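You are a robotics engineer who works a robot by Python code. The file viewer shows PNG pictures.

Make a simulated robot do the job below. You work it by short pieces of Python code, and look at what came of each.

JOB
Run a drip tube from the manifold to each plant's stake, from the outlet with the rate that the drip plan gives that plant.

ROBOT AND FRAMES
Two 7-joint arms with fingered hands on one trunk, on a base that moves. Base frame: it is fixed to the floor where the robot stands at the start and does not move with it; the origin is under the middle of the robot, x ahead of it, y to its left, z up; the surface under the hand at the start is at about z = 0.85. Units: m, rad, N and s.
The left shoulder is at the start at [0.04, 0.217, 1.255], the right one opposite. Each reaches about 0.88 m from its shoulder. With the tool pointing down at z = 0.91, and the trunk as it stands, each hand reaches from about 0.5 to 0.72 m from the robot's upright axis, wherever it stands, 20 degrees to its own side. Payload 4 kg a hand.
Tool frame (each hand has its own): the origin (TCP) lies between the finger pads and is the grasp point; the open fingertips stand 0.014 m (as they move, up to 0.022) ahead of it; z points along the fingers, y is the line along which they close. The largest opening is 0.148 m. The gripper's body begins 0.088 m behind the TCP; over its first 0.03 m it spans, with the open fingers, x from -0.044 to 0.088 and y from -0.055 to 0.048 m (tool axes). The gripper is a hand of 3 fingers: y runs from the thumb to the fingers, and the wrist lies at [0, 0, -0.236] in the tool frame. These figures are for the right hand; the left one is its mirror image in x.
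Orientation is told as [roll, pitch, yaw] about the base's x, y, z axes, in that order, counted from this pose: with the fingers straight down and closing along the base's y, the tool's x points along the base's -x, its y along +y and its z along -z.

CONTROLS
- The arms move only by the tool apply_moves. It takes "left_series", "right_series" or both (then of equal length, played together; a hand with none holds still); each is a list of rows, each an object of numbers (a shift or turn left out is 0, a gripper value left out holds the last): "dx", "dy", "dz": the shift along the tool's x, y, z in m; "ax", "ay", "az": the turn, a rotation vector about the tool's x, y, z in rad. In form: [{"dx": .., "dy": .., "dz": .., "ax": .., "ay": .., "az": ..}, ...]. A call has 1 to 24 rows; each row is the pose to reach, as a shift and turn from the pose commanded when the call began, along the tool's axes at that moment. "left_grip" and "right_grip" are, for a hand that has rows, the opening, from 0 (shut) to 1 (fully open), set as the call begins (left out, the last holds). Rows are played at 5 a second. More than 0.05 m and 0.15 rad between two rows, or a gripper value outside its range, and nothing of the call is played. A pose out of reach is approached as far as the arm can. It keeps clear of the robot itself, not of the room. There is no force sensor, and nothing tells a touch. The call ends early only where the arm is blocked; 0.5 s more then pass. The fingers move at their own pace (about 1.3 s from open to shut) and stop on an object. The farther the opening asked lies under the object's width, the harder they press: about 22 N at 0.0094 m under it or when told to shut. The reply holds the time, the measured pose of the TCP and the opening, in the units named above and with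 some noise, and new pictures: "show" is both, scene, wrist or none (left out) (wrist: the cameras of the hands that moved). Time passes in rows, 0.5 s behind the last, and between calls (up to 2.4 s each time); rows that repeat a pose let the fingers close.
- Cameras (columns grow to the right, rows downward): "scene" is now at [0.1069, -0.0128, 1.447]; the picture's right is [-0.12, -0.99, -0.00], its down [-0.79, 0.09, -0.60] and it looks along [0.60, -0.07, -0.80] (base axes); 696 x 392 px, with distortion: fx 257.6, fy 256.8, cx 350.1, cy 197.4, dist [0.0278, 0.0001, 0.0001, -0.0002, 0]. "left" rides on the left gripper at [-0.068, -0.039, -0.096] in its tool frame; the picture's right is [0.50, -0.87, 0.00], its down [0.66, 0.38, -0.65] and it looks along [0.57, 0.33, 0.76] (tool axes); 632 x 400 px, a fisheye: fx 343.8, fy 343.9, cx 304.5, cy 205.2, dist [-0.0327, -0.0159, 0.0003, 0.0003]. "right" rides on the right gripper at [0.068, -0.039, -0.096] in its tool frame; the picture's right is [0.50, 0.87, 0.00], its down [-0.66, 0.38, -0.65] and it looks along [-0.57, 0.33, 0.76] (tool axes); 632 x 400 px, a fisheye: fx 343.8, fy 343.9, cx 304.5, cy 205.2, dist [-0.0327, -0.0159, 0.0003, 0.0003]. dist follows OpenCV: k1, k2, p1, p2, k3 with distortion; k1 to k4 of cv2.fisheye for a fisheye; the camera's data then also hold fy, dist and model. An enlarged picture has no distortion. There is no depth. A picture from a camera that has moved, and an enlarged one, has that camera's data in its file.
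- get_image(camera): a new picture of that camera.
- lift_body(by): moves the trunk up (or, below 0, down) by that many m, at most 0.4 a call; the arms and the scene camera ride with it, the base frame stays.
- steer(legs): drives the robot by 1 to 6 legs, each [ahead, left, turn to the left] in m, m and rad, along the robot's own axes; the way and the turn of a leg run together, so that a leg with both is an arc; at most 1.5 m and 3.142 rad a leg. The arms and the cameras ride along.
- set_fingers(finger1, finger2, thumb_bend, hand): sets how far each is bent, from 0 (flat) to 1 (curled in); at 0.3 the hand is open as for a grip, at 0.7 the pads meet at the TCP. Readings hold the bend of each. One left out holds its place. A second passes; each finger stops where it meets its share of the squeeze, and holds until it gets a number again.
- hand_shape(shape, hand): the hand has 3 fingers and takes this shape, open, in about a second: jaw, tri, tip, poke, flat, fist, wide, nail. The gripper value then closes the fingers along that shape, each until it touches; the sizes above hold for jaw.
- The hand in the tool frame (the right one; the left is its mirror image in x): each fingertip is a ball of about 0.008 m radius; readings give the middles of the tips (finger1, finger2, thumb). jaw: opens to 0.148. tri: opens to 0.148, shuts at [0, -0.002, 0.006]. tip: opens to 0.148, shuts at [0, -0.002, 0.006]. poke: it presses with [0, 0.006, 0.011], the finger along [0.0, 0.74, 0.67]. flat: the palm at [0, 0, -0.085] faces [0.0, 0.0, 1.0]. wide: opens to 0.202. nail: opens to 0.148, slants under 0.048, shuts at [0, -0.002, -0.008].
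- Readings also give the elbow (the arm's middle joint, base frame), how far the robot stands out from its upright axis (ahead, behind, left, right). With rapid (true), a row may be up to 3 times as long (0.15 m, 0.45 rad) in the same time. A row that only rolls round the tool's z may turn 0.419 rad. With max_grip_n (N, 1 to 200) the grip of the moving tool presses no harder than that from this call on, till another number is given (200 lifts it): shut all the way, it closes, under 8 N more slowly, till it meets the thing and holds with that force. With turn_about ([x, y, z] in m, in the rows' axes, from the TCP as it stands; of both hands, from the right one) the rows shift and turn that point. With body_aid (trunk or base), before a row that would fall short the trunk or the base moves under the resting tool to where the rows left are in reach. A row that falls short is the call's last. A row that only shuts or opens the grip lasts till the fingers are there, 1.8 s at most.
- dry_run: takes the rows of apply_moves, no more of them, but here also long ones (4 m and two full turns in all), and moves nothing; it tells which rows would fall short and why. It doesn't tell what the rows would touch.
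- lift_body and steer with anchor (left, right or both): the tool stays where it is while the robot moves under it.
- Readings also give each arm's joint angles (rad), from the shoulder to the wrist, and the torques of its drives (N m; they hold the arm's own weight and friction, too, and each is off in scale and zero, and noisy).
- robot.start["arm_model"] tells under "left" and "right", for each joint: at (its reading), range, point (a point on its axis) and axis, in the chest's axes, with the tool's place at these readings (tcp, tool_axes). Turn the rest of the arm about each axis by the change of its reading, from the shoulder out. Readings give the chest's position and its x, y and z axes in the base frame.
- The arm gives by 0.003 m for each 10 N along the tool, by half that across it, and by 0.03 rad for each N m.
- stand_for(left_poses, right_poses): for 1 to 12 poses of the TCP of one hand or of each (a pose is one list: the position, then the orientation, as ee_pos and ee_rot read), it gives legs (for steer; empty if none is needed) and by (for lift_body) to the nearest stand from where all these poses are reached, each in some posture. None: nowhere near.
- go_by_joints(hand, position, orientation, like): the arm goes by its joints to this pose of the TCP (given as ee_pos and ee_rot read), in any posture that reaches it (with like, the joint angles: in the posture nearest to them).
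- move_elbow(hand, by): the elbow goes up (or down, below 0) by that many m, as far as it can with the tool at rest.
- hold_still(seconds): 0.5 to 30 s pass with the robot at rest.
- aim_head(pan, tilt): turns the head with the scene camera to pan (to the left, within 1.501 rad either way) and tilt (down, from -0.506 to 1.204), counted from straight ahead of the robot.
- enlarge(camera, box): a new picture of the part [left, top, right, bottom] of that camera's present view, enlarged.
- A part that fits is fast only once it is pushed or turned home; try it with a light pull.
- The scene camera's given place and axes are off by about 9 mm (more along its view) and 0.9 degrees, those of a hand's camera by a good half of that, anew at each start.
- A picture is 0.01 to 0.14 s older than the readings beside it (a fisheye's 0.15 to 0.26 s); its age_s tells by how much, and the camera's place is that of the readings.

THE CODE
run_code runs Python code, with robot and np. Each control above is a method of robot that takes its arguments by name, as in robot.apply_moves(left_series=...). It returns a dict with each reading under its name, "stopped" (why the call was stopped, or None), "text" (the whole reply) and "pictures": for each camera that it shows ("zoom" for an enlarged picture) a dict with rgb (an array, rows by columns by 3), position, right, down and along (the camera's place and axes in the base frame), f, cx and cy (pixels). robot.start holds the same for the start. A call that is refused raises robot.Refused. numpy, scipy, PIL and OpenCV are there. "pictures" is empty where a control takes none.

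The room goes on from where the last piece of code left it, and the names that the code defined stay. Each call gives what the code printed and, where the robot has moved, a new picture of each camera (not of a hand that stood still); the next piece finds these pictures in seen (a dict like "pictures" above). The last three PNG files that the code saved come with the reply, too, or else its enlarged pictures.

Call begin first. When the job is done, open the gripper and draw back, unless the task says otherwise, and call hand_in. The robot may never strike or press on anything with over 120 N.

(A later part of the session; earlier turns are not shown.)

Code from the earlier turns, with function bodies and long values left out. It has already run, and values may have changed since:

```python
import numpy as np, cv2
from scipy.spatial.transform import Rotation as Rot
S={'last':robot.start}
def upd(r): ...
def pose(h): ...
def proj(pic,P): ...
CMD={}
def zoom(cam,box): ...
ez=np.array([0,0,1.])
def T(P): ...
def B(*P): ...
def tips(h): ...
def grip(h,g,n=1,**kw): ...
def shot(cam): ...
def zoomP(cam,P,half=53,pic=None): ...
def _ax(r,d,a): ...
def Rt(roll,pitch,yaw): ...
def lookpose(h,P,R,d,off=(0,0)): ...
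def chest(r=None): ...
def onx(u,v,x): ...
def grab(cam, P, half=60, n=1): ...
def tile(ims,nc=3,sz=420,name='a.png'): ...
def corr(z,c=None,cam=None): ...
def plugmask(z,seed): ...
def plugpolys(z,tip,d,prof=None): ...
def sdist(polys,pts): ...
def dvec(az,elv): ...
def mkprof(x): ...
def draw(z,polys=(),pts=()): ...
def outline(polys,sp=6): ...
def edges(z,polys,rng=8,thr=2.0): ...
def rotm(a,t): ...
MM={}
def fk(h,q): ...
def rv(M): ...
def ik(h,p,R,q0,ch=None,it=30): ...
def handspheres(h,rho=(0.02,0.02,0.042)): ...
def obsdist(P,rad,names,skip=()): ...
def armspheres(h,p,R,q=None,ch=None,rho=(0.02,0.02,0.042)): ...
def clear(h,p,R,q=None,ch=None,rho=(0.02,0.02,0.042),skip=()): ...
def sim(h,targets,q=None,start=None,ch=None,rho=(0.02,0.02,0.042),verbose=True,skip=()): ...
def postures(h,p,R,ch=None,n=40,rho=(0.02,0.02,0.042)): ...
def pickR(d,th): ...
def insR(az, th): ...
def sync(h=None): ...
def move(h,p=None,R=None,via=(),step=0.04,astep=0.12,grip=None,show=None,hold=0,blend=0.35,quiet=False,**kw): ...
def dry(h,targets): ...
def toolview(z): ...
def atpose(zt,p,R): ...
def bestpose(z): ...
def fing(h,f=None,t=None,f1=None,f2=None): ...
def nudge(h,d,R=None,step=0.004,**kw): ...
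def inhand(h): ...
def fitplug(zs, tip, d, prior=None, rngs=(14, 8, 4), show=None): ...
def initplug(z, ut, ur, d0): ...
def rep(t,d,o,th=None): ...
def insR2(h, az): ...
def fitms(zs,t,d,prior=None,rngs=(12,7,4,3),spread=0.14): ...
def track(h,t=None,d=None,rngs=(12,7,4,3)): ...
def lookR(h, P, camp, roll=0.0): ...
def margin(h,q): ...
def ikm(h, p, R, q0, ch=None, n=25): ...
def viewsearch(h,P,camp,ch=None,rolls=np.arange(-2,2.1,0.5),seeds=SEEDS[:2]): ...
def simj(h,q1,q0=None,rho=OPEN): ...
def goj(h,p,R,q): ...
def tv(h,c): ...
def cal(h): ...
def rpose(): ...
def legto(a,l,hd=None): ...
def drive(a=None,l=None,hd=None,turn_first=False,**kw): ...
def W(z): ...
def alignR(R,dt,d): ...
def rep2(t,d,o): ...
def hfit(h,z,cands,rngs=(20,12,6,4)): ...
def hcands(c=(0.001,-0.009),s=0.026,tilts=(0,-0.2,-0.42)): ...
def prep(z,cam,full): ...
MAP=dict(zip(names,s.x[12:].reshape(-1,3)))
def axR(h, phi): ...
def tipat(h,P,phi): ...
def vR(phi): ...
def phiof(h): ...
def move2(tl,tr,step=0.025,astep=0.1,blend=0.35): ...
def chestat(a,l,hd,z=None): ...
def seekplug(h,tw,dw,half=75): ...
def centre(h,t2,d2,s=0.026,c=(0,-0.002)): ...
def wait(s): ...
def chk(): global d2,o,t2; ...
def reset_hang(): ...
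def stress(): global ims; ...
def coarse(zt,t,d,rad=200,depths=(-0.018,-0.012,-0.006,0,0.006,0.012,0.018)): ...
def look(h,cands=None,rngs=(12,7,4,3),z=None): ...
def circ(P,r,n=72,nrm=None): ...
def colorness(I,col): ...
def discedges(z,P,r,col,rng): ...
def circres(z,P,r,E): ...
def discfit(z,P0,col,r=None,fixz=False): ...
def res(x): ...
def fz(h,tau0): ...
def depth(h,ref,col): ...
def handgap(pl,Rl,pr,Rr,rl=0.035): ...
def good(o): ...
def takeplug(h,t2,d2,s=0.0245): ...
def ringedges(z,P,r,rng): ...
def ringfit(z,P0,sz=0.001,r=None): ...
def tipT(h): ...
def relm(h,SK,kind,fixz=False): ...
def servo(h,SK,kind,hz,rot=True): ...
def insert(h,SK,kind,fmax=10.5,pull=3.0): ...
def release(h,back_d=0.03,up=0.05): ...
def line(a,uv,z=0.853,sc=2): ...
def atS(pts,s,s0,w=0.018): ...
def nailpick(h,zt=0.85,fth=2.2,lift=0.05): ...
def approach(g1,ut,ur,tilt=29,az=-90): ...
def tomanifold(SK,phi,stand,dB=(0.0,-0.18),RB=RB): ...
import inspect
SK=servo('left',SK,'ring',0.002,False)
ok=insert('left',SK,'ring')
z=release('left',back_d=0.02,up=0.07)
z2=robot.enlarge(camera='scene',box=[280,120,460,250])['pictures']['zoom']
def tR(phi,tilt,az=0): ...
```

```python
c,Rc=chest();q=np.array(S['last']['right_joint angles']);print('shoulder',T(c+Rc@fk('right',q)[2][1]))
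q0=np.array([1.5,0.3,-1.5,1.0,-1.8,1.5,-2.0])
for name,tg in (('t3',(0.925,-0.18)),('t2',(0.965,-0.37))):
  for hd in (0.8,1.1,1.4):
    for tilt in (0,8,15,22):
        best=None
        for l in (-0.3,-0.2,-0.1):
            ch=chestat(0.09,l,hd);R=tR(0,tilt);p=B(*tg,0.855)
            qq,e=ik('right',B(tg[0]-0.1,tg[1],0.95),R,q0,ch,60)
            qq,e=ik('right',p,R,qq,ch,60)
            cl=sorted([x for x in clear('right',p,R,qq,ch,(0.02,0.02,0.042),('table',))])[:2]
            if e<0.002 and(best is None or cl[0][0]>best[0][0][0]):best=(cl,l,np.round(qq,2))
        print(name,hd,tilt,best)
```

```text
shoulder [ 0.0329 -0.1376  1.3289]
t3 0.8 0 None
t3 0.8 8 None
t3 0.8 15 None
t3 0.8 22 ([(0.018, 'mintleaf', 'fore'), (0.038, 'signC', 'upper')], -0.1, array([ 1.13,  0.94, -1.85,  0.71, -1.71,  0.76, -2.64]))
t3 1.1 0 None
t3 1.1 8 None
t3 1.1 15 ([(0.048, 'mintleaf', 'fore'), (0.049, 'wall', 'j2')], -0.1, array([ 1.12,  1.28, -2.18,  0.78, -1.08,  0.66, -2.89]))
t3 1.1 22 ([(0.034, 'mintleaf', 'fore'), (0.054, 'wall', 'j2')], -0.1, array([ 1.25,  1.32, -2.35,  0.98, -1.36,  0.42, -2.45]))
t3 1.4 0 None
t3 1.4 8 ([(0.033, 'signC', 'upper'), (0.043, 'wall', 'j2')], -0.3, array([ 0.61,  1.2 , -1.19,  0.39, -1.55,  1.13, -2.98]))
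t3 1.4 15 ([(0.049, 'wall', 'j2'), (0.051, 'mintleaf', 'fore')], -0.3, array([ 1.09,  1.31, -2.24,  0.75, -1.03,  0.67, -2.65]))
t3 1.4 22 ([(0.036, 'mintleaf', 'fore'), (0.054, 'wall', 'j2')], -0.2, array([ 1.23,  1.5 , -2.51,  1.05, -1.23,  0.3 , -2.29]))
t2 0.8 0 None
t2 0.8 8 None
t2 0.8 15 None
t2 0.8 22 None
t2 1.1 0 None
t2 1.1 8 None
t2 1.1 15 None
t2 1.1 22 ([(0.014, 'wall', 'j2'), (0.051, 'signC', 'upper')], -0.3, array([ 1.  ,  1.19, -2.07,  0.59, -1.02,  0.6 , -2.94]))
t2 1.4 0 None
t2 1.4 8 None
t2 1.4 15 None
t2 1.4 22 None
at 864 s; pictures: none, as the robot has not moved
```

```python
def bestat(tg,tilt,phi=355,a=0.09,hds=(0.95,1.15,1.35),ls=(-0.3,-0.2,-0.1,0.0),zs=(1.3275,1.29,1.25),n=4):
    out=[]
    for hd in hds:
      for l in ls:
        for zc in zs:
            ch=chestat(a,l,hd,zc);R=tR(phi,tilt);p=B(*tg,0.855)
            qq,e=ik('right',B(tg[0]-0.12,tg[1],1.05),R,q0,ch,40)
            qq,e=ik('right',p,R,qq,ch,40)
            if e>0.002:continue
            cl=sorted([x for x in clear('right',p,R,qq,ch,(0.02,0.02,0.042),('table','wall'))])[:1]
            m=MM['right'];mg=min((qq-m['lo']).min(),(m['hi']-qq).min())
            out.append((round(min(cl[0][0]/0.04,qq[3]/0.7,mg/0.25),2),hd,l,zc,cl,np.round(qq,2)))
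    for o_ in sorted(out,key=lambda x:-x[0])[:n]:print(tg,tilt,o_)
for tilt in (5,10,14):bestat((0.925,-0.18),tilt)
for tilt in (20,26,32):bestat((0.965,-0.37),tilt,ls=(-0.3,-0.2))
```

```text
(0.925, -0.18) 5 (np.float64(0.46), 1.35, -0.3, 1.25, [(0.021, 'signC', 'upper')], array([ 1.34,  1.29, -2.26,  0.59, -1.15,  1.16, -2.89]))
(0.925, -0.18) 5 (np.float64(0.28), 1.15, -0.2, 1.25, [(0.02, 'signC', 'upper')], array([ 1.35,  1.22, -2.13,  0.63, -1.31,  1.18, -2.93]))
(0.925, -0.18) 5 (np.float64(0.08), 1.35, -0.3, 1.29, [(0.018, 'signC', 'upper')], array([ 0.92,  1.19, -1.63,  0.36, -1.38,  1.24, -2.98]))
(0.925, -0.18) 5 (np.float64(0.08), 1.35, -0.2, 1.29, [(0.043, 'signC', 'upper')], array([ 0.54,  1.41, -1.37,  0.62, -1.26,  1.09, -2.98]))
(0.925, -0.18) 10 (np.float64(0.94), 1.15, -0.2, 1.29, [(0.051, 'signC', 'upper')], array([ 1.28,  1.22, -2.19,  0.72, -1.24,  0.93, -2.77]))
(0.925, -0.18) 10 (np.float64(0.91), 1.35, -0.3, 1.29, [(0.054, 'signC', 'upper')], array([ 1.29,  1.27, -2.34,  0.68, -1.04,  0.9 , -2.73]))
(0.925, -0.18) 10 (0.8, 1.15, -0.2, 1.25, [(0.032, 'signC', 'upper')], array([ 1.48,  1.29, -2.26,  0.85, -1.41,  1.  , -2.7 ]))
(0.925, -0.18) 10 (np.float64(0.66), 1.35, -0.3, 1.25, [(0.035, 'signC', 'upper')], array([ 1.53,  1.36, -2.4 ,  0.82, -1.29,  0.98, -2.64]))
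(0.925, -0.18) 14 (np.float64(1.12), 1.15, -0.2, 1.29, [(0.051, 'mintleaf', 'fore')], array([ 1.37,  1.26, -2.29,  0.87, -1.34,  0.79, -2.57]))
(0.925, -0.18) 14 (np.float64(1.03), 1.15, -0.2, 1.3275, [(0.05, 'mintleaf', 'fore')], array([ 1.16,  1.18, -2.17,  0.72, -1.19,  0.75, -2.66]))
(0.925, -0.18) 14 (np.float64(0.97), 1.35, -0.3, 1.3275, [(0.051, 'mintleaf', 'fore')], array([ 1.14,  1.23, -2.3 ,  0.68, -0.99,  0.73, -2.63]))
(0.925, -0.18) 14 (np.float64(0.95), 0.95, -0.1, 1.29, [(0.043, 'signC', 'upper')], array([ 1.29,  1.15, -2.11,  0.77, -1.39,  0.86, -2.77]))
(0.965, -0.37) 20 (np.float64(0.49), 1.15, -0.3, 1.29, [(0.055, 'signC', 'upper')], array([ 1.29,  1.31, -2.44,  0.73, -0.89,  0.61, -2.88]))
(0.965, -0.37) 20 (0.47, 0.95, -0.3, 1.29, [(0.019, 'signC', 'upper')], array([ 1.18,  1.04, -2.01,  0.51, -1.31,  0.83, -2.88]))
(0.965, -0.37) 20 (0.3, 0.95, -0.3, 1.25, [(0.012, 'signC', 'upper')], array([ 1.35,  1.14, -2.08,  0.7 , -1.47,  0.87, -2.76]))
(0.965, -0.37) 20 (np.float64(0.13), 1.15, -0.3, 1.25, [(0.037, 'signC', 'upper')], array([ 1.59,  1.4 , -2.53,  0.86, -1.23,  0.69, -2.73]))
(0.965, -0.37) 26 (np.float64(1.09), 1.15, -0.3, 1.3275, [(0.07, 'signC', 'upper')], array([ 1.07,  1.28, -2.26,  0.76, -1.01,  0.38, -2.63]))
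(0.965, -0.37) 26 (0.92, 0.95, -0.3, 1.29, [(0.037, 'signC', 'upper')], array([ 1.27,  1.12, -2.16,  0.77, -1.48,  0.61, -2.5 ]))
(0.965, -0.37) 26 (np.float64(0.82), 0.95, -0.3, 1.3275, [(0.04, 'signC', 'upper')], array([ 1.1 ,  1.02, -2.07,  0.57, -1.3 ,  0.58, -2.66]))
(0.965, -0.37) 26 (0.6, 0.95, -0.3, 1.25, [(0.024, 'signC', 'upper')], array([ 1.44,  1.19, -2.22,  0.9 , -1.64,  0.69, -2.43]))
(0.965, -0.37) 32 (np.float64(1.03), 0.95, -0.2, 1.3275, [(0.052, 'signC', 'upper')], array([ 1.04,  1.19, -2.16,  0.72, -1.13,  0.28, -2.64]))
(0.965, -0.37) 32 (np.float64(0.91), 0.95, -0.3, 1.3275, [(0.057, 'signC', 'upper')], array([ 1.21,  1.05, -2.34,  0.76, -1.53,  0.35, -2.15]))
(0.965, -0.37) 32 (np.float64(0.8), 0.95, -0.3, 1.29, [(0.049, 'signC', 'upper')], array([ 1.37,  1.13, -2.36,  0.92, -1.76,  0.44, -2.04]))
(0.965, -0.37) 32 (np.float64(0.74), 0.95, -0.3, 1.25, [(0.032, 'signC', 'upper')], array([ 1.53,  1.21, -2.38,  1.04, -1.89,  0.56, -2.05]))
at 864 s; pictures: none, as the robot has not moved
```

```python
drive(0.05,-0.2,0.5,turn_first=True)
r=upd(robot.aim_head(pan=1.5,tilt=0.6))
```

```text
robot at [ 0.056 -0.208  0.515] [0.548, 0.276, 0.599, 0.526]
at 871 s; pictures: scene, right, left
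```

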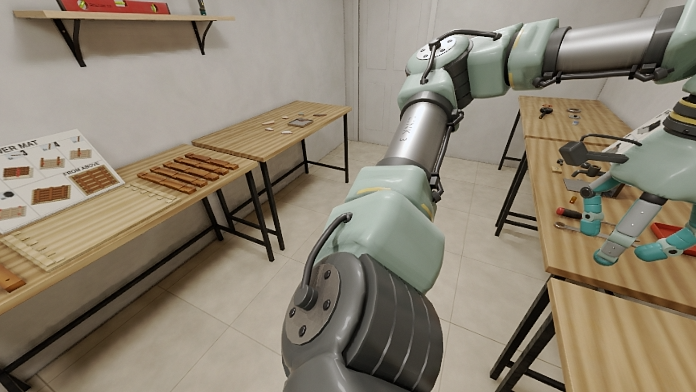

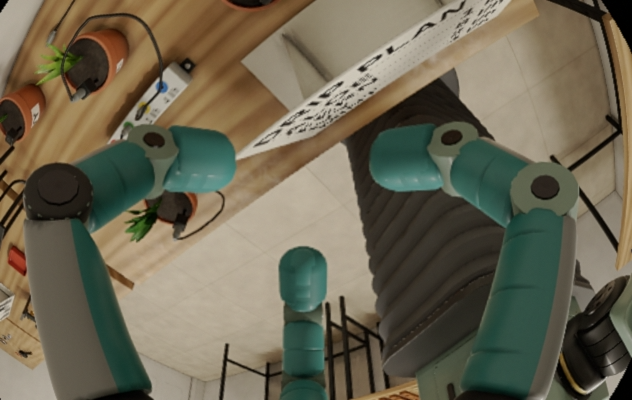

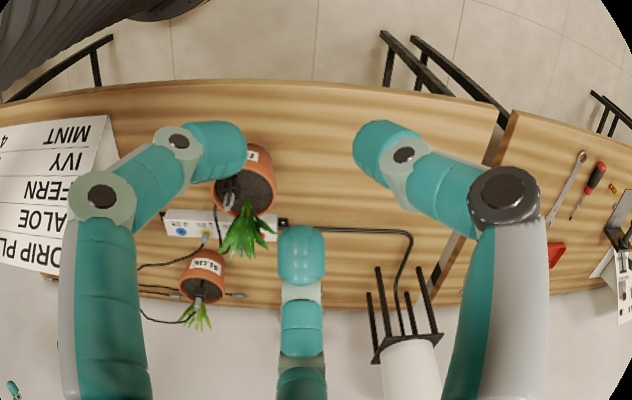

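```python
print(T(CMD['right'][0]),phiof('right'))
q,ok=sim('right',[(B(0.64,-0.22,1.30),vR(290))],rho=(0.04,)*3)
if ok:
    move('right',B(0.64,-0.22,1.30),vR(290),step=0.03,astep=0.12,grip=0.2)
    drive(0.06,-0.2,1.15,turn_first=True,anchor='right')
    print(T(CMD['right'][0]),phiof('right'),S['last']['right_joint angles'])
upd(robot.aim_head(pan=-1.1,tilt=0.75));0
```

```text
[ 0.5912 -0.2012  1.3175] 200.0647340790062
[ 0.64 -0.22  1.3 ] q [ 2.2   0.8  -1.92  1.52 -1.88  2.12 -1.45] err 0.0 [(0.159, 'signC', 'tip'), (0.236, 'mintleaf', 'tip'), (0.252, 'signB', 'tip')]
right at T [ 0.6397 -0.2207  1.2996] err [-0.0003 -0.0007 -0.0004] aerr 0.006 q [ 2.22  0.8  -1.92  1.54 -1.87  2.13 -1.44]
robot at [ 0.058 -0.205  0.931] [0.459, 0.276, 0.597, 0.638]
[ 0.6374 -0.2204  1.2995] 290.07777879460025 [2.763, 1.351, -2.25, 1.854, -2.274, 2.601, -1.569]
at 883 s; pictures: scene, right, left
```

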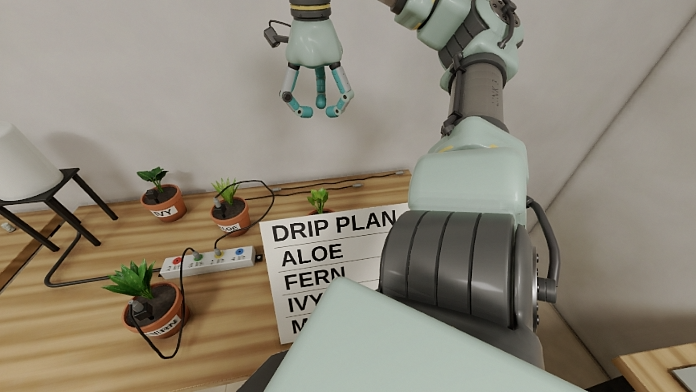

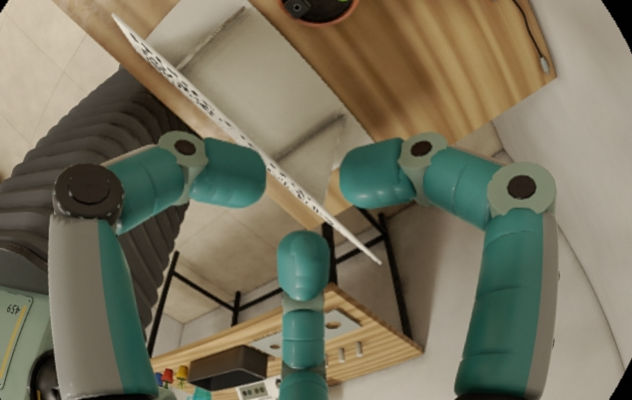

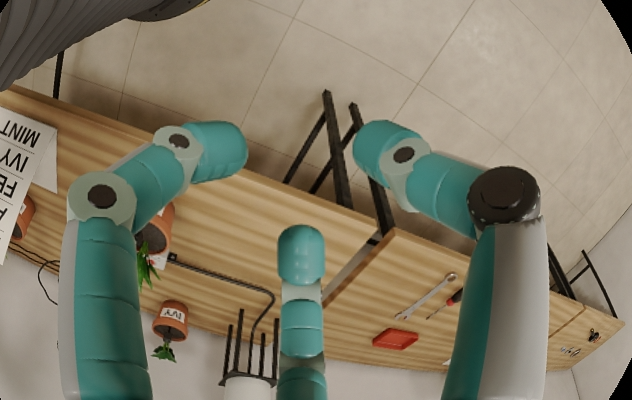

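```python
q,ok=sim('right',[(B(0.78,-0.20,1.20),tR(320,5))],rho=(0.04,)*3)
if ok:
    move('right',B(0.78,-0.20,1.20),tR(320,5),step=0.03,astep=0.1)
    drive(0.09,-0.2,1.15,turn_first=True,anchor='right');print(S['last']['text'][:200])
    print(T(CMD['right'][0]),phiof('right'),S['last']['right_joint angles'],chest()[0])
```

```text
[ 0.78 -0.2   1.2 ] q [ 2.34  1.27 -2.26  1.43 -2.09  1.96 -2.07] err 0.0 [(0.134, 'mintleaf', 'tip'), (0.154, 'signC', 'tip'), (0.159, 'wall', 'j2')]
right at T [ 0.7826 -0.2004  1.2002] err [ 0.0026 -0.0004  0.0002] aerr 0.003 q [ 2.28  1.3  -2.14  1.45 -2.16  2.04 -2.1 ]
robot at [ 0.088 -0.199  1.155] [0.461, 0.276, 0.594, 0.688]
t: 888.8
left_ee_pos: [0.066, 0.2942, 1.2812]
left_ee_rot: [-0.01, 0.001, -2.316]
left_gripper_width: 0.0433
left_shape: tri
left_bend: [0.58, 0.58, 0.58]
left_fingertips: [[-0.0265, 0.0151, 0.0061], 
[ 0.7826 -0.1947  1.1992] 320.2670551785091 [2.365, 1.71, -1.873, 1.709, -2.887, 2.747, -2.525] [ 0.01   -0.2161  1.327 ]
at 889 s; pictures: scene, right, left
```

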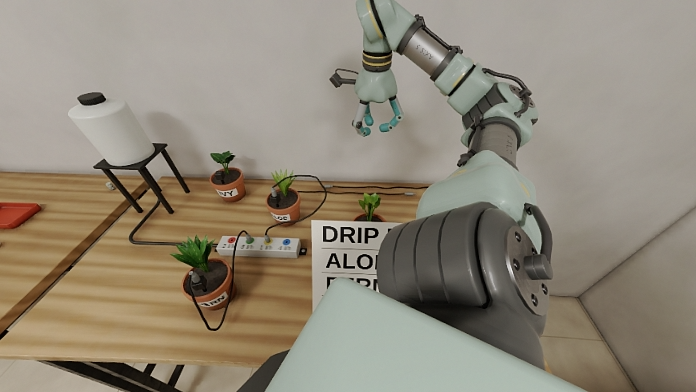

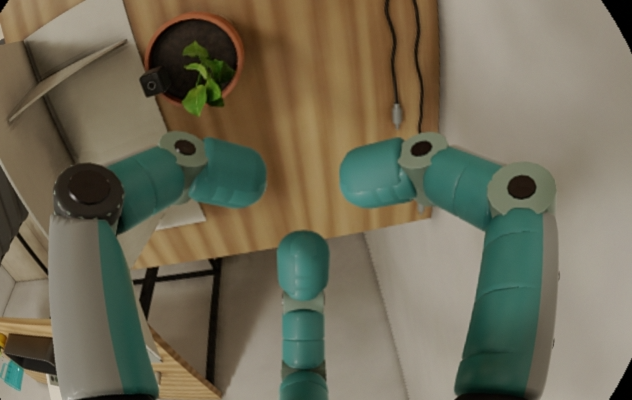

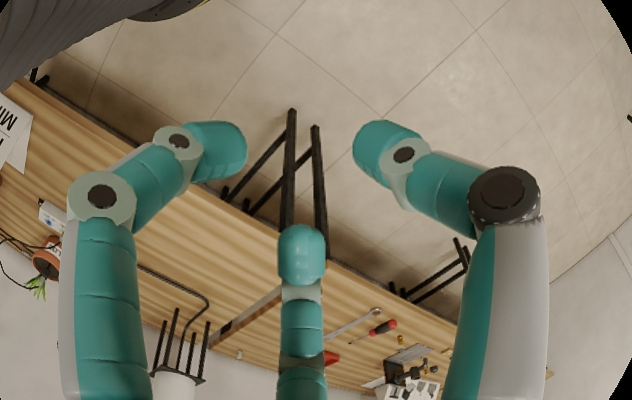

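```python
print(S['last']['right_elbow'] if 'right_elbow' in S['last'] else list(S['last'].keys()))
tg=[(B(0.86,-0.18,1.08),tR(335,14)),(B(0.905,-0.18,0.93),tR(352,12)),(B(0.925,-0.18,0.856),tR(355,12))]
sim('right',tg,rho=(0.03,)*3,skip=('table',))
sim('right',tg,rho=(0.03,)*3,skip=('table',),ch=chestat(*rpose(),1.29))
```

```text
[0.4284, -0.6222, 1.3035]
[ 0.86 -0.18  1.08] q [ 2.61  1.73 -2.48  1.54 -2.53  1.89 -2.3 ] err 0.0 [(0.078, 'mintleaf', 'j2'), (0.09, 'signC', 'upper'), (0.095, 'wall', 'j2')]
[ 0.905 -0.18   0.93 ] q [ 1.74  1.35 -2.53  1.09 -1.52  0.88 -2.41] err 0.0 [(0.059, 'wall', 'j2'), (0.068, 'mintleaf', 'j2'), (0.096, 'mintpot', 'j2')]
[ 0.925 -0.18   0.856] q [ 1.22  1.15 -2.31  0.68 -1.01  0.77 -2.78] err 0.0 [(0.041, 'wall', 'j2'), (0.057, 'mintleaf', 'fore'), (0.071, 'signC', 'upper')]
[ 0.86 -0.18  1.08] q [ 2.38  1.68 -2.22  1.52 -2.5   1.95 -2.34] err 0.0 [(0.074, 'signC', 'upper'), (0.078, 'mintleaf', 'j2'), (0.095, 'wall', 'j2')]
[ 0.905 -0.18   0.93 ] q [ 1.91  1.41 -2.54  1.13 -1.67  1.03 -2.43] err 0.0 [(0.059, 'wall', 'j2'), (0.068, 'mintleaf', 'j2'), (0.074, 'signC', 'upper')]
[ 0.925 -0.18   0.856] q [ 1.4   1.22 -2.4   0.79 -1.15  0.82 -2.7 ] err 0.0 [(0.041, 'wall', 'j2'), (0.056, 'mintleaf', 'fore'), (0.061, 'signC', 'upper')]
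at 889 s; pictures: none, as the robot has not moved
```

```python
dry('right',tg)
move('right',*tg[0],step=0.025,astep=0.08)
if S['ok']:move('right',*tg[1],step=0.02,astep=0.08)
print(T(np.array(S['last']['right_elbow'])))
wait(0.6);a=cal('right');from PIL import Image
Image.fromarray(a['rgb']).resize((1264,800),Image.LANCZOS).save('a.png')
```

```text
every row is in reach
right fingertips at the last pose, as now bent (base frame): [[0.802, -0.507, 0.868], [0.784, -0.543, 0.869], [0.763, -0.509, 0.861]]
right at T [ 0.8592 -0.1795  1.081 ] err [-0.0008  0.0005  0.001 ] aerr 0.003 q [ 2.35  1.72 -2.29  1.57 -2.45  1.81 -2.23]
right at T [ 0.9034 -0.1794  0.9309] err [-0.0016  0.0006  0.0009] aerr 0.006 q [ 1.54  1.42 -2.2   1.13 -1.7   0.97 -2.37]
[ 0.6616 -0.3258  1.3141]
at 894 s; pictures: scene, right, a.png
```

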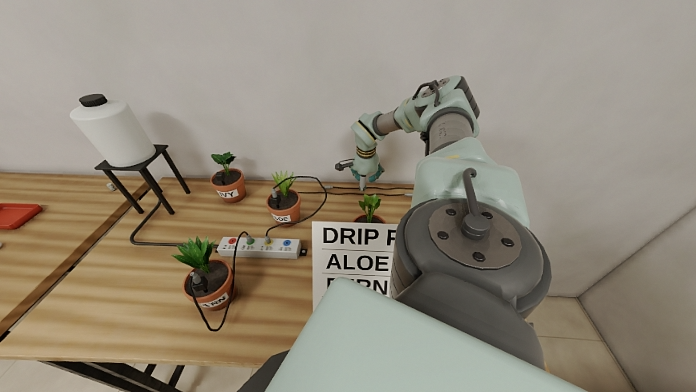

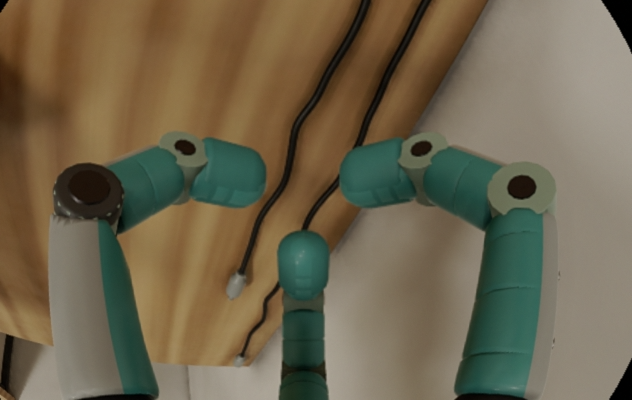

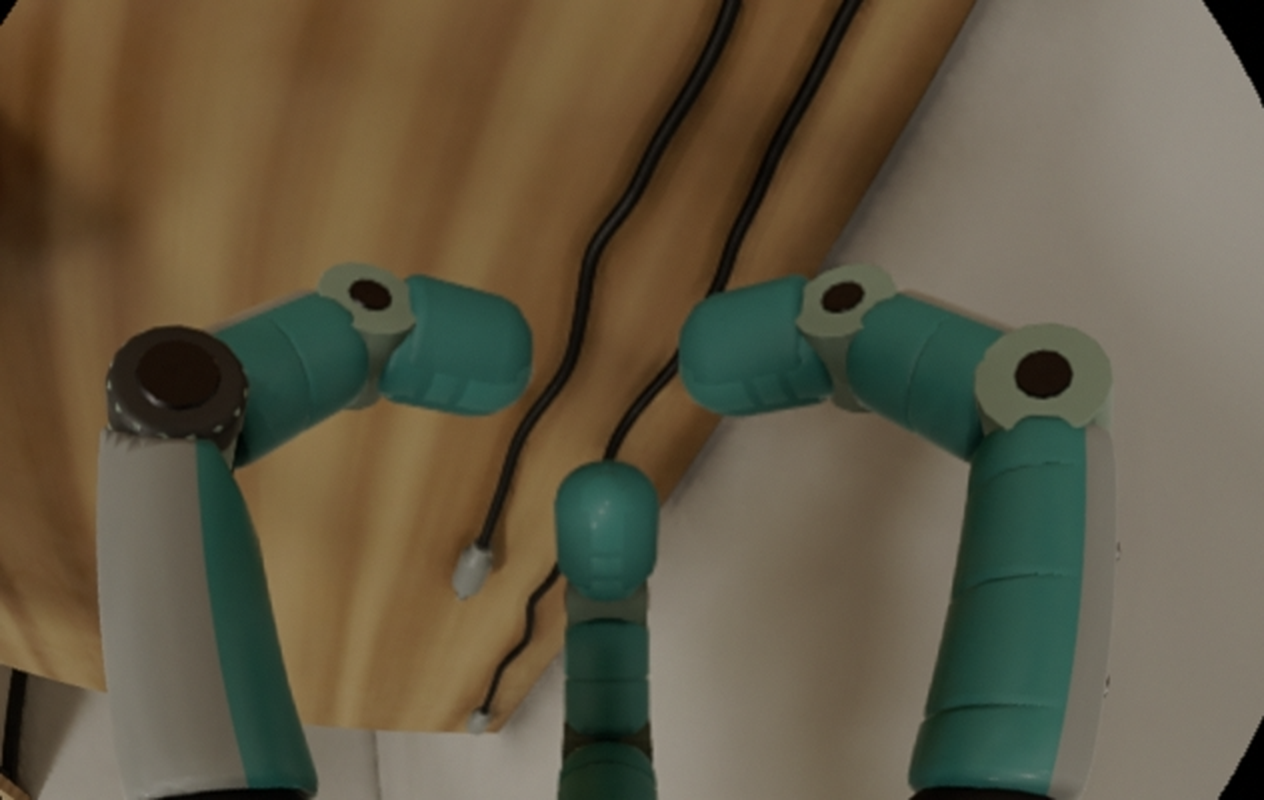

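```python
pts,s=line(a,[(484,545),(503,487),(520,437),(545,403),(570,365),(581,320),(587,265),(603,233),(630,200),(655,150),(690,95),(715,50),(732,0)])
print(atS(pts,s,0.15),T(atS(pts,s,0.15)[0]))
line(a,[(483,708),(497,672),(525,638),(532,600),(555,570),(611,455),(630,415),(672,368),(717,290),(735,240),(760,190),(780,138),(815,75),(853,0)])
line(a,[(500,730),(560,655),(720,425),(830,255),(900,130),(975,0)],z=0.85);tips('right')
```

```text
[[ 0.9283 -0.3392  0.853   0.    ]
 [ 0.9261 -0.3002  0.853   0.0391]
 [ 0.9246 -0.2723  0.853   0.0671]
 [ 0.9282 -0.2546  0.853   0.0851]
 [ 0.9308 -0.2367  0.853   0.1032]
 [ 0.9279 -0.2185  0.853   0.1216]
 [ 0.9224 -0.1991  0.853   0.1418]
 [ 0.9229 -0.1877  0.853   0.1532]
 [ 0.9263 -0.1755  0.853   0.1659]
 [ 0.9267 -0.159   0.853   0.1823]
 [ 0.929  -0.1409  0.853   0.2007]
 [ 0.9298 -0.1265  0.853   0.215 ]
 [ 0.9279 -0.1119  0.853   0.2298]]
(array([ 0.7788, -0.5305,  0.853 ]), np.float64(87.92863993844334)) [ 0.9228 -0.1909  0.853 ]
[[ 0.9723 -0.5281  0.853   0.    ]
 [ 0.9671 -0.4684  0.853   0.0599]
 [ 0.9713 -0.423   0.853   0.1055]
 [ 0.9631 -0.3824  0.853   0.1469]
 [ 0.9658 -0.3547  0.853   0.1748]
 [ 0.9615 -0.2755  0.853   0.2541]
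 [ 0.9603 -0.2542  0.853   0.2754]
 [ 0.9659 -0.2303  0.853   0.3   ]
 [ 0.9661 -0.1967  0.853   0.3336]
 [ 0.9629 -0.1782  0.853   0.3524]
 [ 0.9622 -0.1602  0.853   0.3704]
 [ 0.9597 -0.1429  0.853   0.3879]
 [ 0.96   -0.1212  0.853   0.4096]
 [ 0.9594 -0.0957  0.853   0.4351]]
[[ 0.998  -0.5816  0.85    0.    ]
 [ 1.0009 -0.4495  0.85    0.1321]
 [ 1.0004 -0.255   0.85    0.3266]
 [ 1.0006 -0.1738  0.85    0.4078]
 [ 0.9987 -0.1242  0.85    0.4574]
 [ 0.9995 -0.072   0.85    0.5096]]
right nail 0.0297 [0.67, 0.67, 0.55] [[0.0201, 0.0106, -0.008], [-0.0195, 0.0115, -0.0091], [-0.0001, -0.0235, -0.0085]]
at 894 s; pictures: none, as the robot has not moved
```

```python
G=atS(pts,s,0.15)[0];Rg=tR(356,11)
pg=np.r_[G[:2],0.85]+Rg[:,1]*0.002;pg[2]=0.85
sim('right',[(pg+ez*0.003,Rg)],rho=(0.02,)*3,skip=('table',));dry('right',[(pg+ez*0.0,Rg)])
move('right',pg+ez*0.02,Rg,step=0.012,grip=0.12);wait(1);tips('right');print(T(np.array(S['last']['right_elbow'])))
a=cal('right');z=inhand('right');im=Image.fromarray(a['rgb']).resize((1264,800),Image.LANCZOS);im=np.array(im)
u=proj(a,G)*2;cv2.drawMarker(im,(int(u[0]),int(u[1])),(255,0,255),cv2.MARKER_CROSS,14);Image.fromarray(im).save('a.png')
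```

```text
[ 0.9247 -0.191   0.853 ] q [ 1.07  1.16 -2.08  0.6  -1.1   0.85 -2.87] err 0.0 [(0.043, 'wall', 'j2'), (0.053, 'mintleaf', 'fore'), (0.059, 'signC', 'upper')]
every row is in reach
right fingertips at the last pose, as now bent (base frame): [[0.798, -0.517, 0.861], [0.78, -0.553, 0.862], [0.759, -0.52, 0.855]]
right at T [ 0.925  -0.1913  0.8706] err [ 0.0003 -0.0002  0.0006] aerr 0.004 q [ 1.18  1.25 -2.1   0.77 -1.27  0.84 -2.74]
right nail 0.018 [0.71, 0.71, 0.59] [[0.0141, 0.0091, -0.0086], [-0.0151, 0.0078, -0.0086], [0.0002, -0.0167, -0.0076]]
[ 0.662  -0.2743  1.2672]
at 897 s; pictures: scene, right, a.png
```

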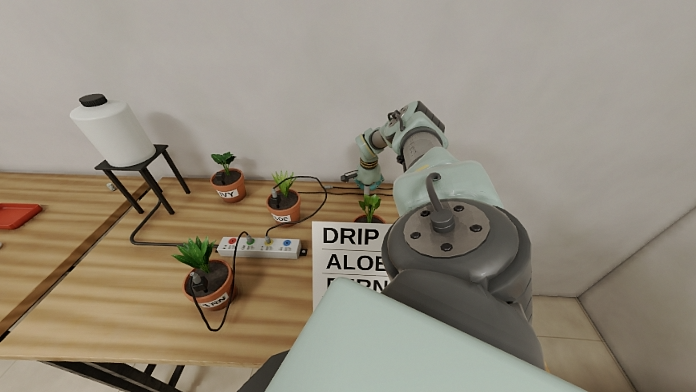

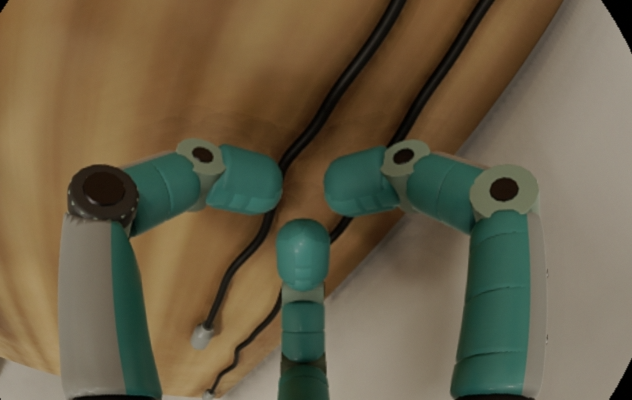

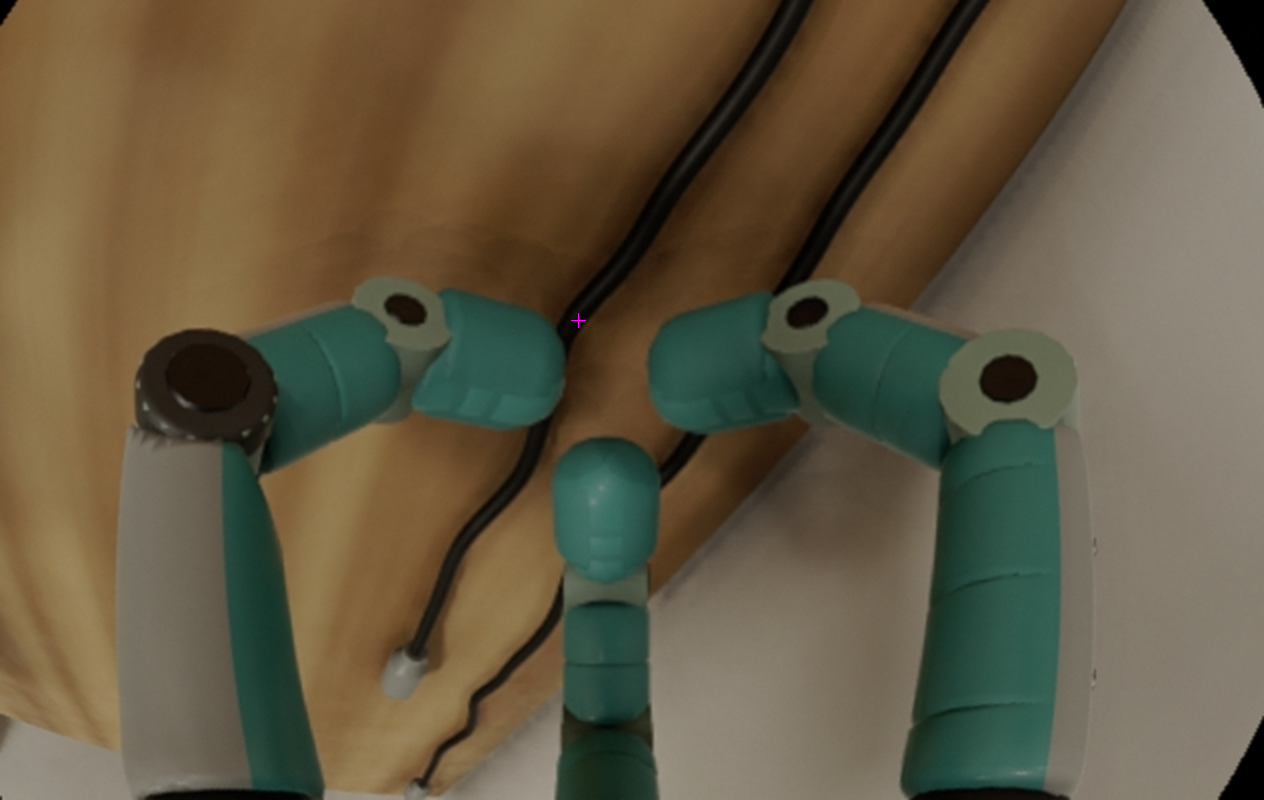

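```python
move('right',CMD['right'][0]+B(0.002,0,0),grip=0.17,quiet=True);wait(0.6);tips('right')
nailpick('right',zt=0.8525,lift=0.008);print(T(pose('right')[0]))
```

```text
right nail 0.0249 [0.68, 0.69, 0.56] [[0.0177, 0.0105, -0.0082], [-0.0169, 0.0099, -0.0071], [0.0001, -0.0205, -0.0075]]
z cmd 0.8558 meas 0.8561 F [0.1 0.6 0.1]
z cmd 0.8546 meas 0.8561 F [-0.3  0.6 -0.1]
z cmd 0.8534 meas 0.8548 F [-0.1  0.5 -0.4]
z cmd 0.8522 meas 0.8528 F [-0.3 -0.6  1.9]
z cmd 0.8510 meas 0.8528 F [-1.  -0.2  4. ]
right nail 0.0005 [0.73, 0.74, 0.63] [[0.0084, 0.0056, -0.0068], [-0.0061, 0.0045, -0.0064], [-0.0008, -0.0098, -0.0089]]
right nail 0.0002 [0.74, 0.74, 0.63] [[0.0084, 0.0056, -0.0068], [-0.0061, 0.0045, -0.0064], [-0.0008, -0.0098, -0.0089]]
[ 0.9266 -0.1906  0.8573]
at 908 s; pictures: scene, right, a.png
```

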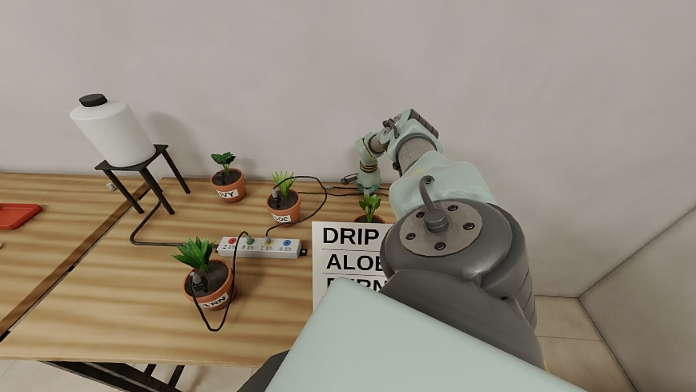

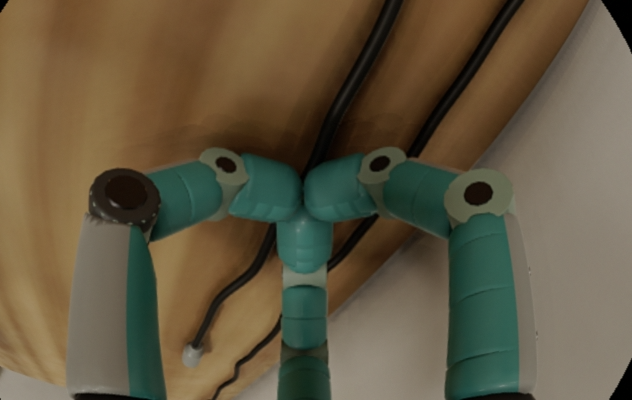

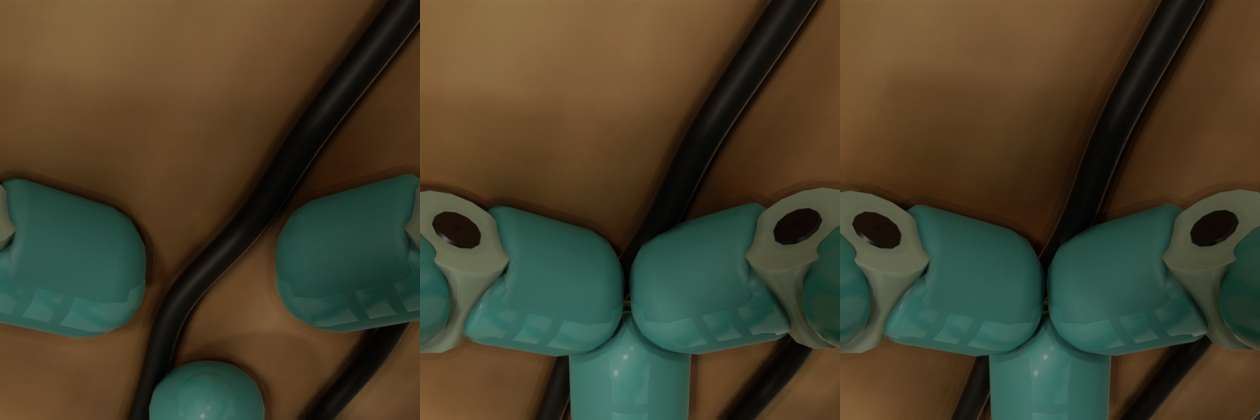

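```python
tg=[(B(0.865,-0.19,0.862),vR(355))]
q,ok=sim('right',tg,rho=(0.02,)*3,skip=('table',));dry('right',tg)
if ok:
    move('right',*tg[0],step=0.008,astep=0.04);tips('right');z=inhand('right');tile([z['rgb']],1,500)
```

```text
[ 0.865 -0.19   0.862] q [ 1.17  1.26 -2.09  0.83 -1.22  1.   -2.8 ] err 0.0 [(0.058, 'wall', 'j2'), (0.06, 'mintleaf', 'j2'), (0.065, 'mintpot', 'j2')]
every row is in reach
right fingertips at the last pose, as now bent (base frame): [[0.734, -0.502, 0.869], [0.726, -0.514, 0.869], [0.717, -0.502, 0.87]]
right at T [ 0.8635 -0.1901  0.8622] err [-0.0015 -0.0001  0.0002] aerr 0.006 q [ 1.19  1.28 -2.09  0.88 -1.26  0.99 -2.76]
right nail 0.0002 [0.74, 0.74, 0.63] [[0.0084, 0.0056, -0.0068], [-0.0061, 0.0045, -0.0064], [-0.0008, -0.0098, -0.0089]]
at 914 s; pictures: scene, right, a.png
```

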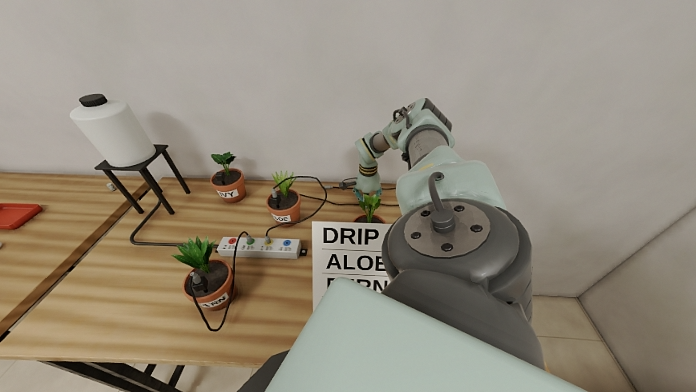

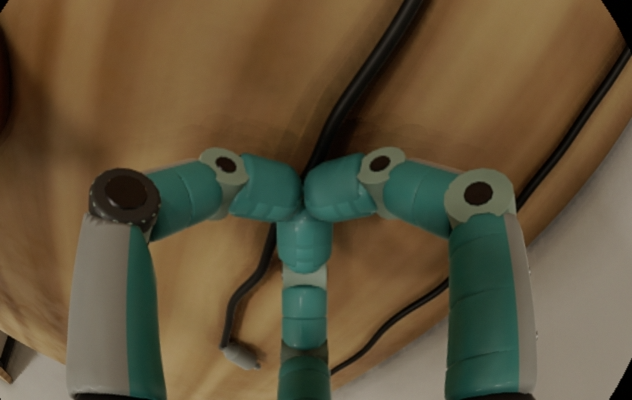

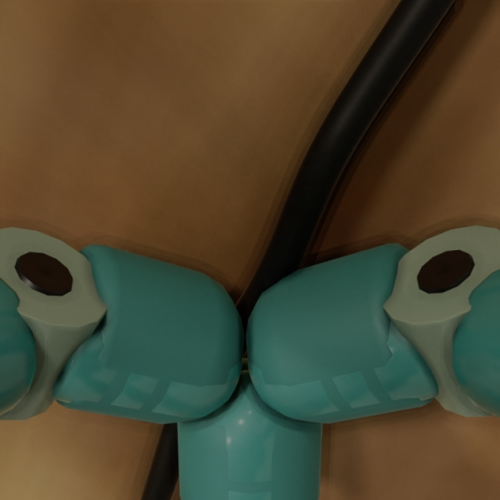

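```python
move('right',B(0.865,-0.19,0.853),step=0.004,quiet=True);grip('right',0.2,n=5)
nudge('right',ez*0.05,step=0.012,quiet=True)
tg=[(B(0.85,-0.19,1.12),vR(335)),(B(0.78,-0.12,1.22),vR(300))]
q,ok=sim('right',tg,rho=(0.03,)*3)
for phi in (150,180,210,240):
    sim('right',[(B(0.70,-0.12,1.22),vR(phi))],q=q,start=tg[-1],rho=(0.03,)*3)
```

```text
[ 0.85 -0.19  1.12] q [ 1.92  1.59 -1.84  1.29 -2.28  2.03 -2.54] err 0.0 [(0.054, 'mintleaf', 'j2'), (0.065, 'mintpot', 'j2'), (0.066, 'table', 'tip')]
[ 0.78 -0.12  1.22] q [ 2.06  1.49 -1.7   1.52 -2.54  2.5  -1.9 ] err 0.0 [(0.103, 'mintleaf', 'tip'), (0.103, 'wall', 'j2'), (0.134, 'signC', 'upper')]
[ 0.7  -0.12  1.22] q [ 1.98  1.56 -1.56  1.87 -2.48  2.57  0.96] err 0.0 [(0.131, 'signC', 'tip'), (0.138, 'wall', 'cam'), (0.156, 'mintleaf', 'tip')]
[ 0.7  -0.12  1.22] q [ 2.    1.56 -1.59  1.87 -2.48  2.57  0.43] err 0.0 [(0.14, 'signC', 'upper'), (0.143, 'wall', 'cam'), (0.156, 'mintleaf', 'tip')]
[ 0.7  -0.12  1.22] q [ 2.02  1.56 -1.61  1.87 -2.48  2.57 -0.09] err 0.0 [(0.131, 'signC', 'tip'), (0.149, 'wall', 'cam'), (0.156, 'mintleaf', 'tip')]
[ 0.7  -0.12  1.22] q [ 2.04  1.56 -1.63  1.87 -2.48  2.57 -0.61] err 0.0 [(0.127, 'signC', 'tip'), (0.155, 'wall', 'cam'), (0.157, 'mintleaf', 'tip')]
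at 918 s; pictures: scene, right
```

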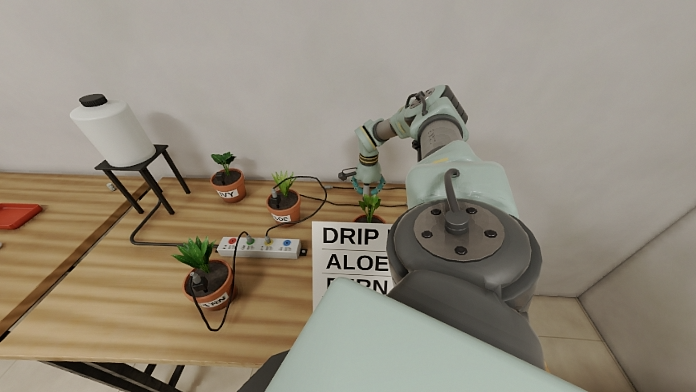

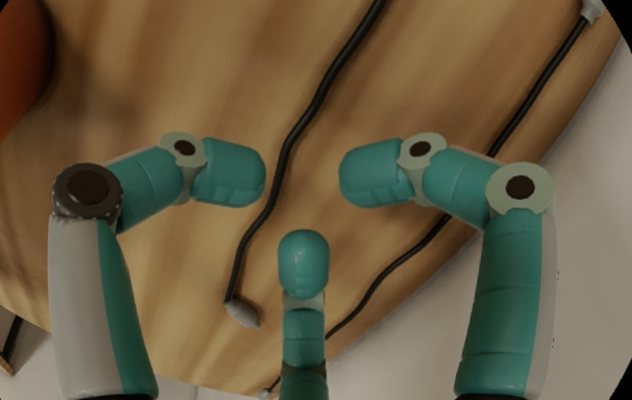

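```python
tg=[(B(0.85,-0.19,1.12),vR(335)),(B(0.76,-0.10,1.24),vR(280)),(B(0.72,-0.02,1.25),vR(150))]
q,ok=sim('right',tg,rho=(0.03,)*3)
move('right',*tg[-1],via=tg[:-1],step=0.03,astep=0.13)
grip('right',0.9,n=4);wait(0.6);a1=cal('right')
sc=robot.enlarge(camera='scene',box=[210,150,370,280])['pictures']['zoom']
Image.fromarray(a1['rgb']).resize((1264,800),Image.LANCZOS).save('a.png');Image.fromarray(sc['rgb']).save('b.png');print(sc['rgb'].shape)
```

```text
[ 0.85 -0.19  1.12] q [ 1.92  1.59 -1.84  1.29 -2.28  2.03 -2.54] err 0.0 [(0.054, 'mintleaf', 'j2'), (0.065, 'mintpot', 'j2'), (0.066, 'table', 'tip')]
[ 0.76 -0.1   1.24] q [ 2.08  1.45 -1.68  1.56 -2.56  2.58 -1.53] err 0.0 [(0.102, 'mintleaf', 'tip'), (0.102, 'wall', 'j2'), (0.134, 'signC', 'upper')]
[ 0.72 -0.02  1.25] q [ 1.7   1.26 -1.24  1.57 -2.72  2.75  0.8 ] err 0.0 [(0.142, 'wall', 'cam'), (0.148, 'signC', 'upper'), (0.183, 'mintleaf', 'tip')]
right at T [ 0.7192 -0.0201  1.249 ] err [-0.0008 -0.0001 -0.001 ] aerr 0.007 q [ 1.98  1.28 -1.6   1.59 -2.43  2.5   1.02]
(390, 696, 3)
at 930 s; pictures: scene, right, a.png, b.png
```

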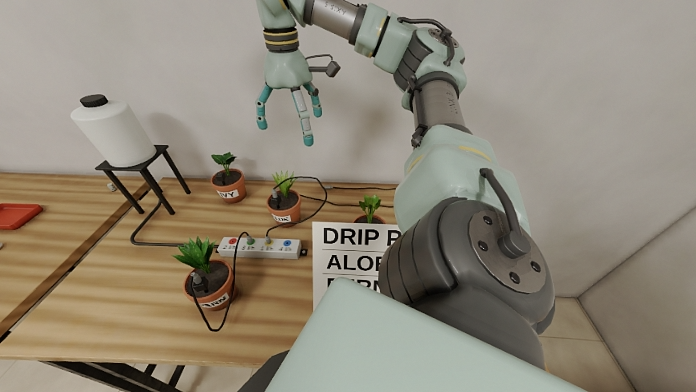

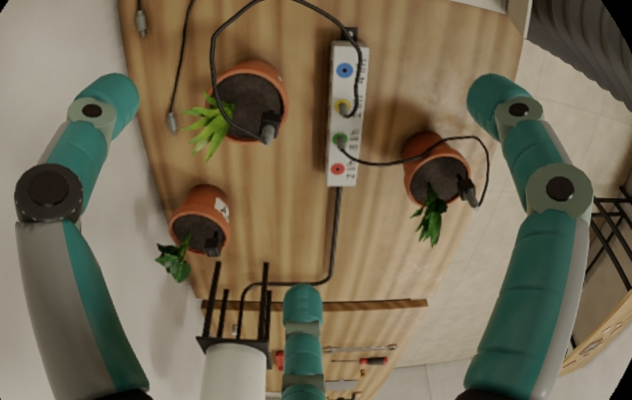

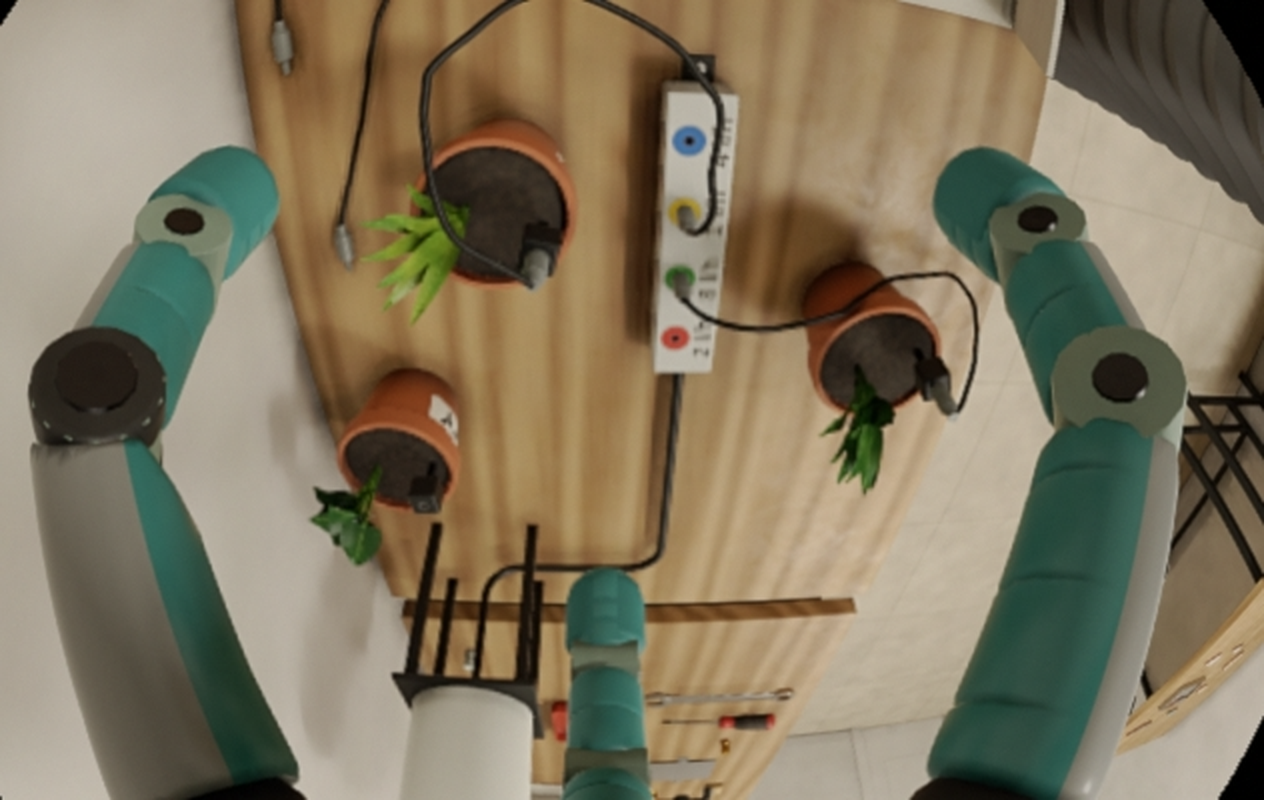

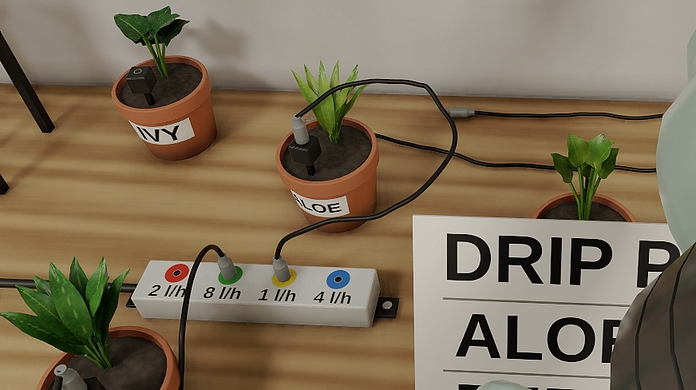

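```python
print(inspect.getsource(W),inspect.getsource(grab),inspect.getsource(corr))
sc2=dict(sc);sc2['position']=np.array(sc['position'])
for nm,P_ in (('red',MAP['red']),('blue',MAP['blue']),('ivy',MAP['ivy'])):print(nm,proj(sc,P_),proj(a1,P_)*2)
```

```text
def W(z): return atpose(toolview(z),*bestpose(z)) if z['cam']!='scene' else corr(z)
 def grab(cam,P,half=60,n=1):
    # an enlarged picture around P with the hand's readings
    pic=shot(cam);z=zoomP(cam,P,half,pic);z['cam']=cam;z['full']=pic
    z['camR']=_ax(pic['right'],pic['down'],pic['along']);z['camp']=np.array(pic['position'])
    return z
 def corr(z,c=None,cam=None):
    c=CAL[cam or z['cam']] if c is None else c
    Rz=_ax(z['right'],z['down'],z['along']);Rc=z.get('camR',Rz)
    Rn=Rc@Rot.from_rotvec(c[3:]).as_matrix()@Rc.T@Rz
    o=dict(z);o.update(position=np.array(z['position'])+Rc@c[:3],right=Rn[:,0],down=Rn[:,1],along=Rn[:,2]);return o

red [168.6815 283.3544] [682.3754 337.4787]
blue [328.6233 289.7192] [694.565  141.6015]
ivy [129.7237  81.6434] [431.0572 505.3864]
at 930 s; pictures: none, as the robot has not moved
```

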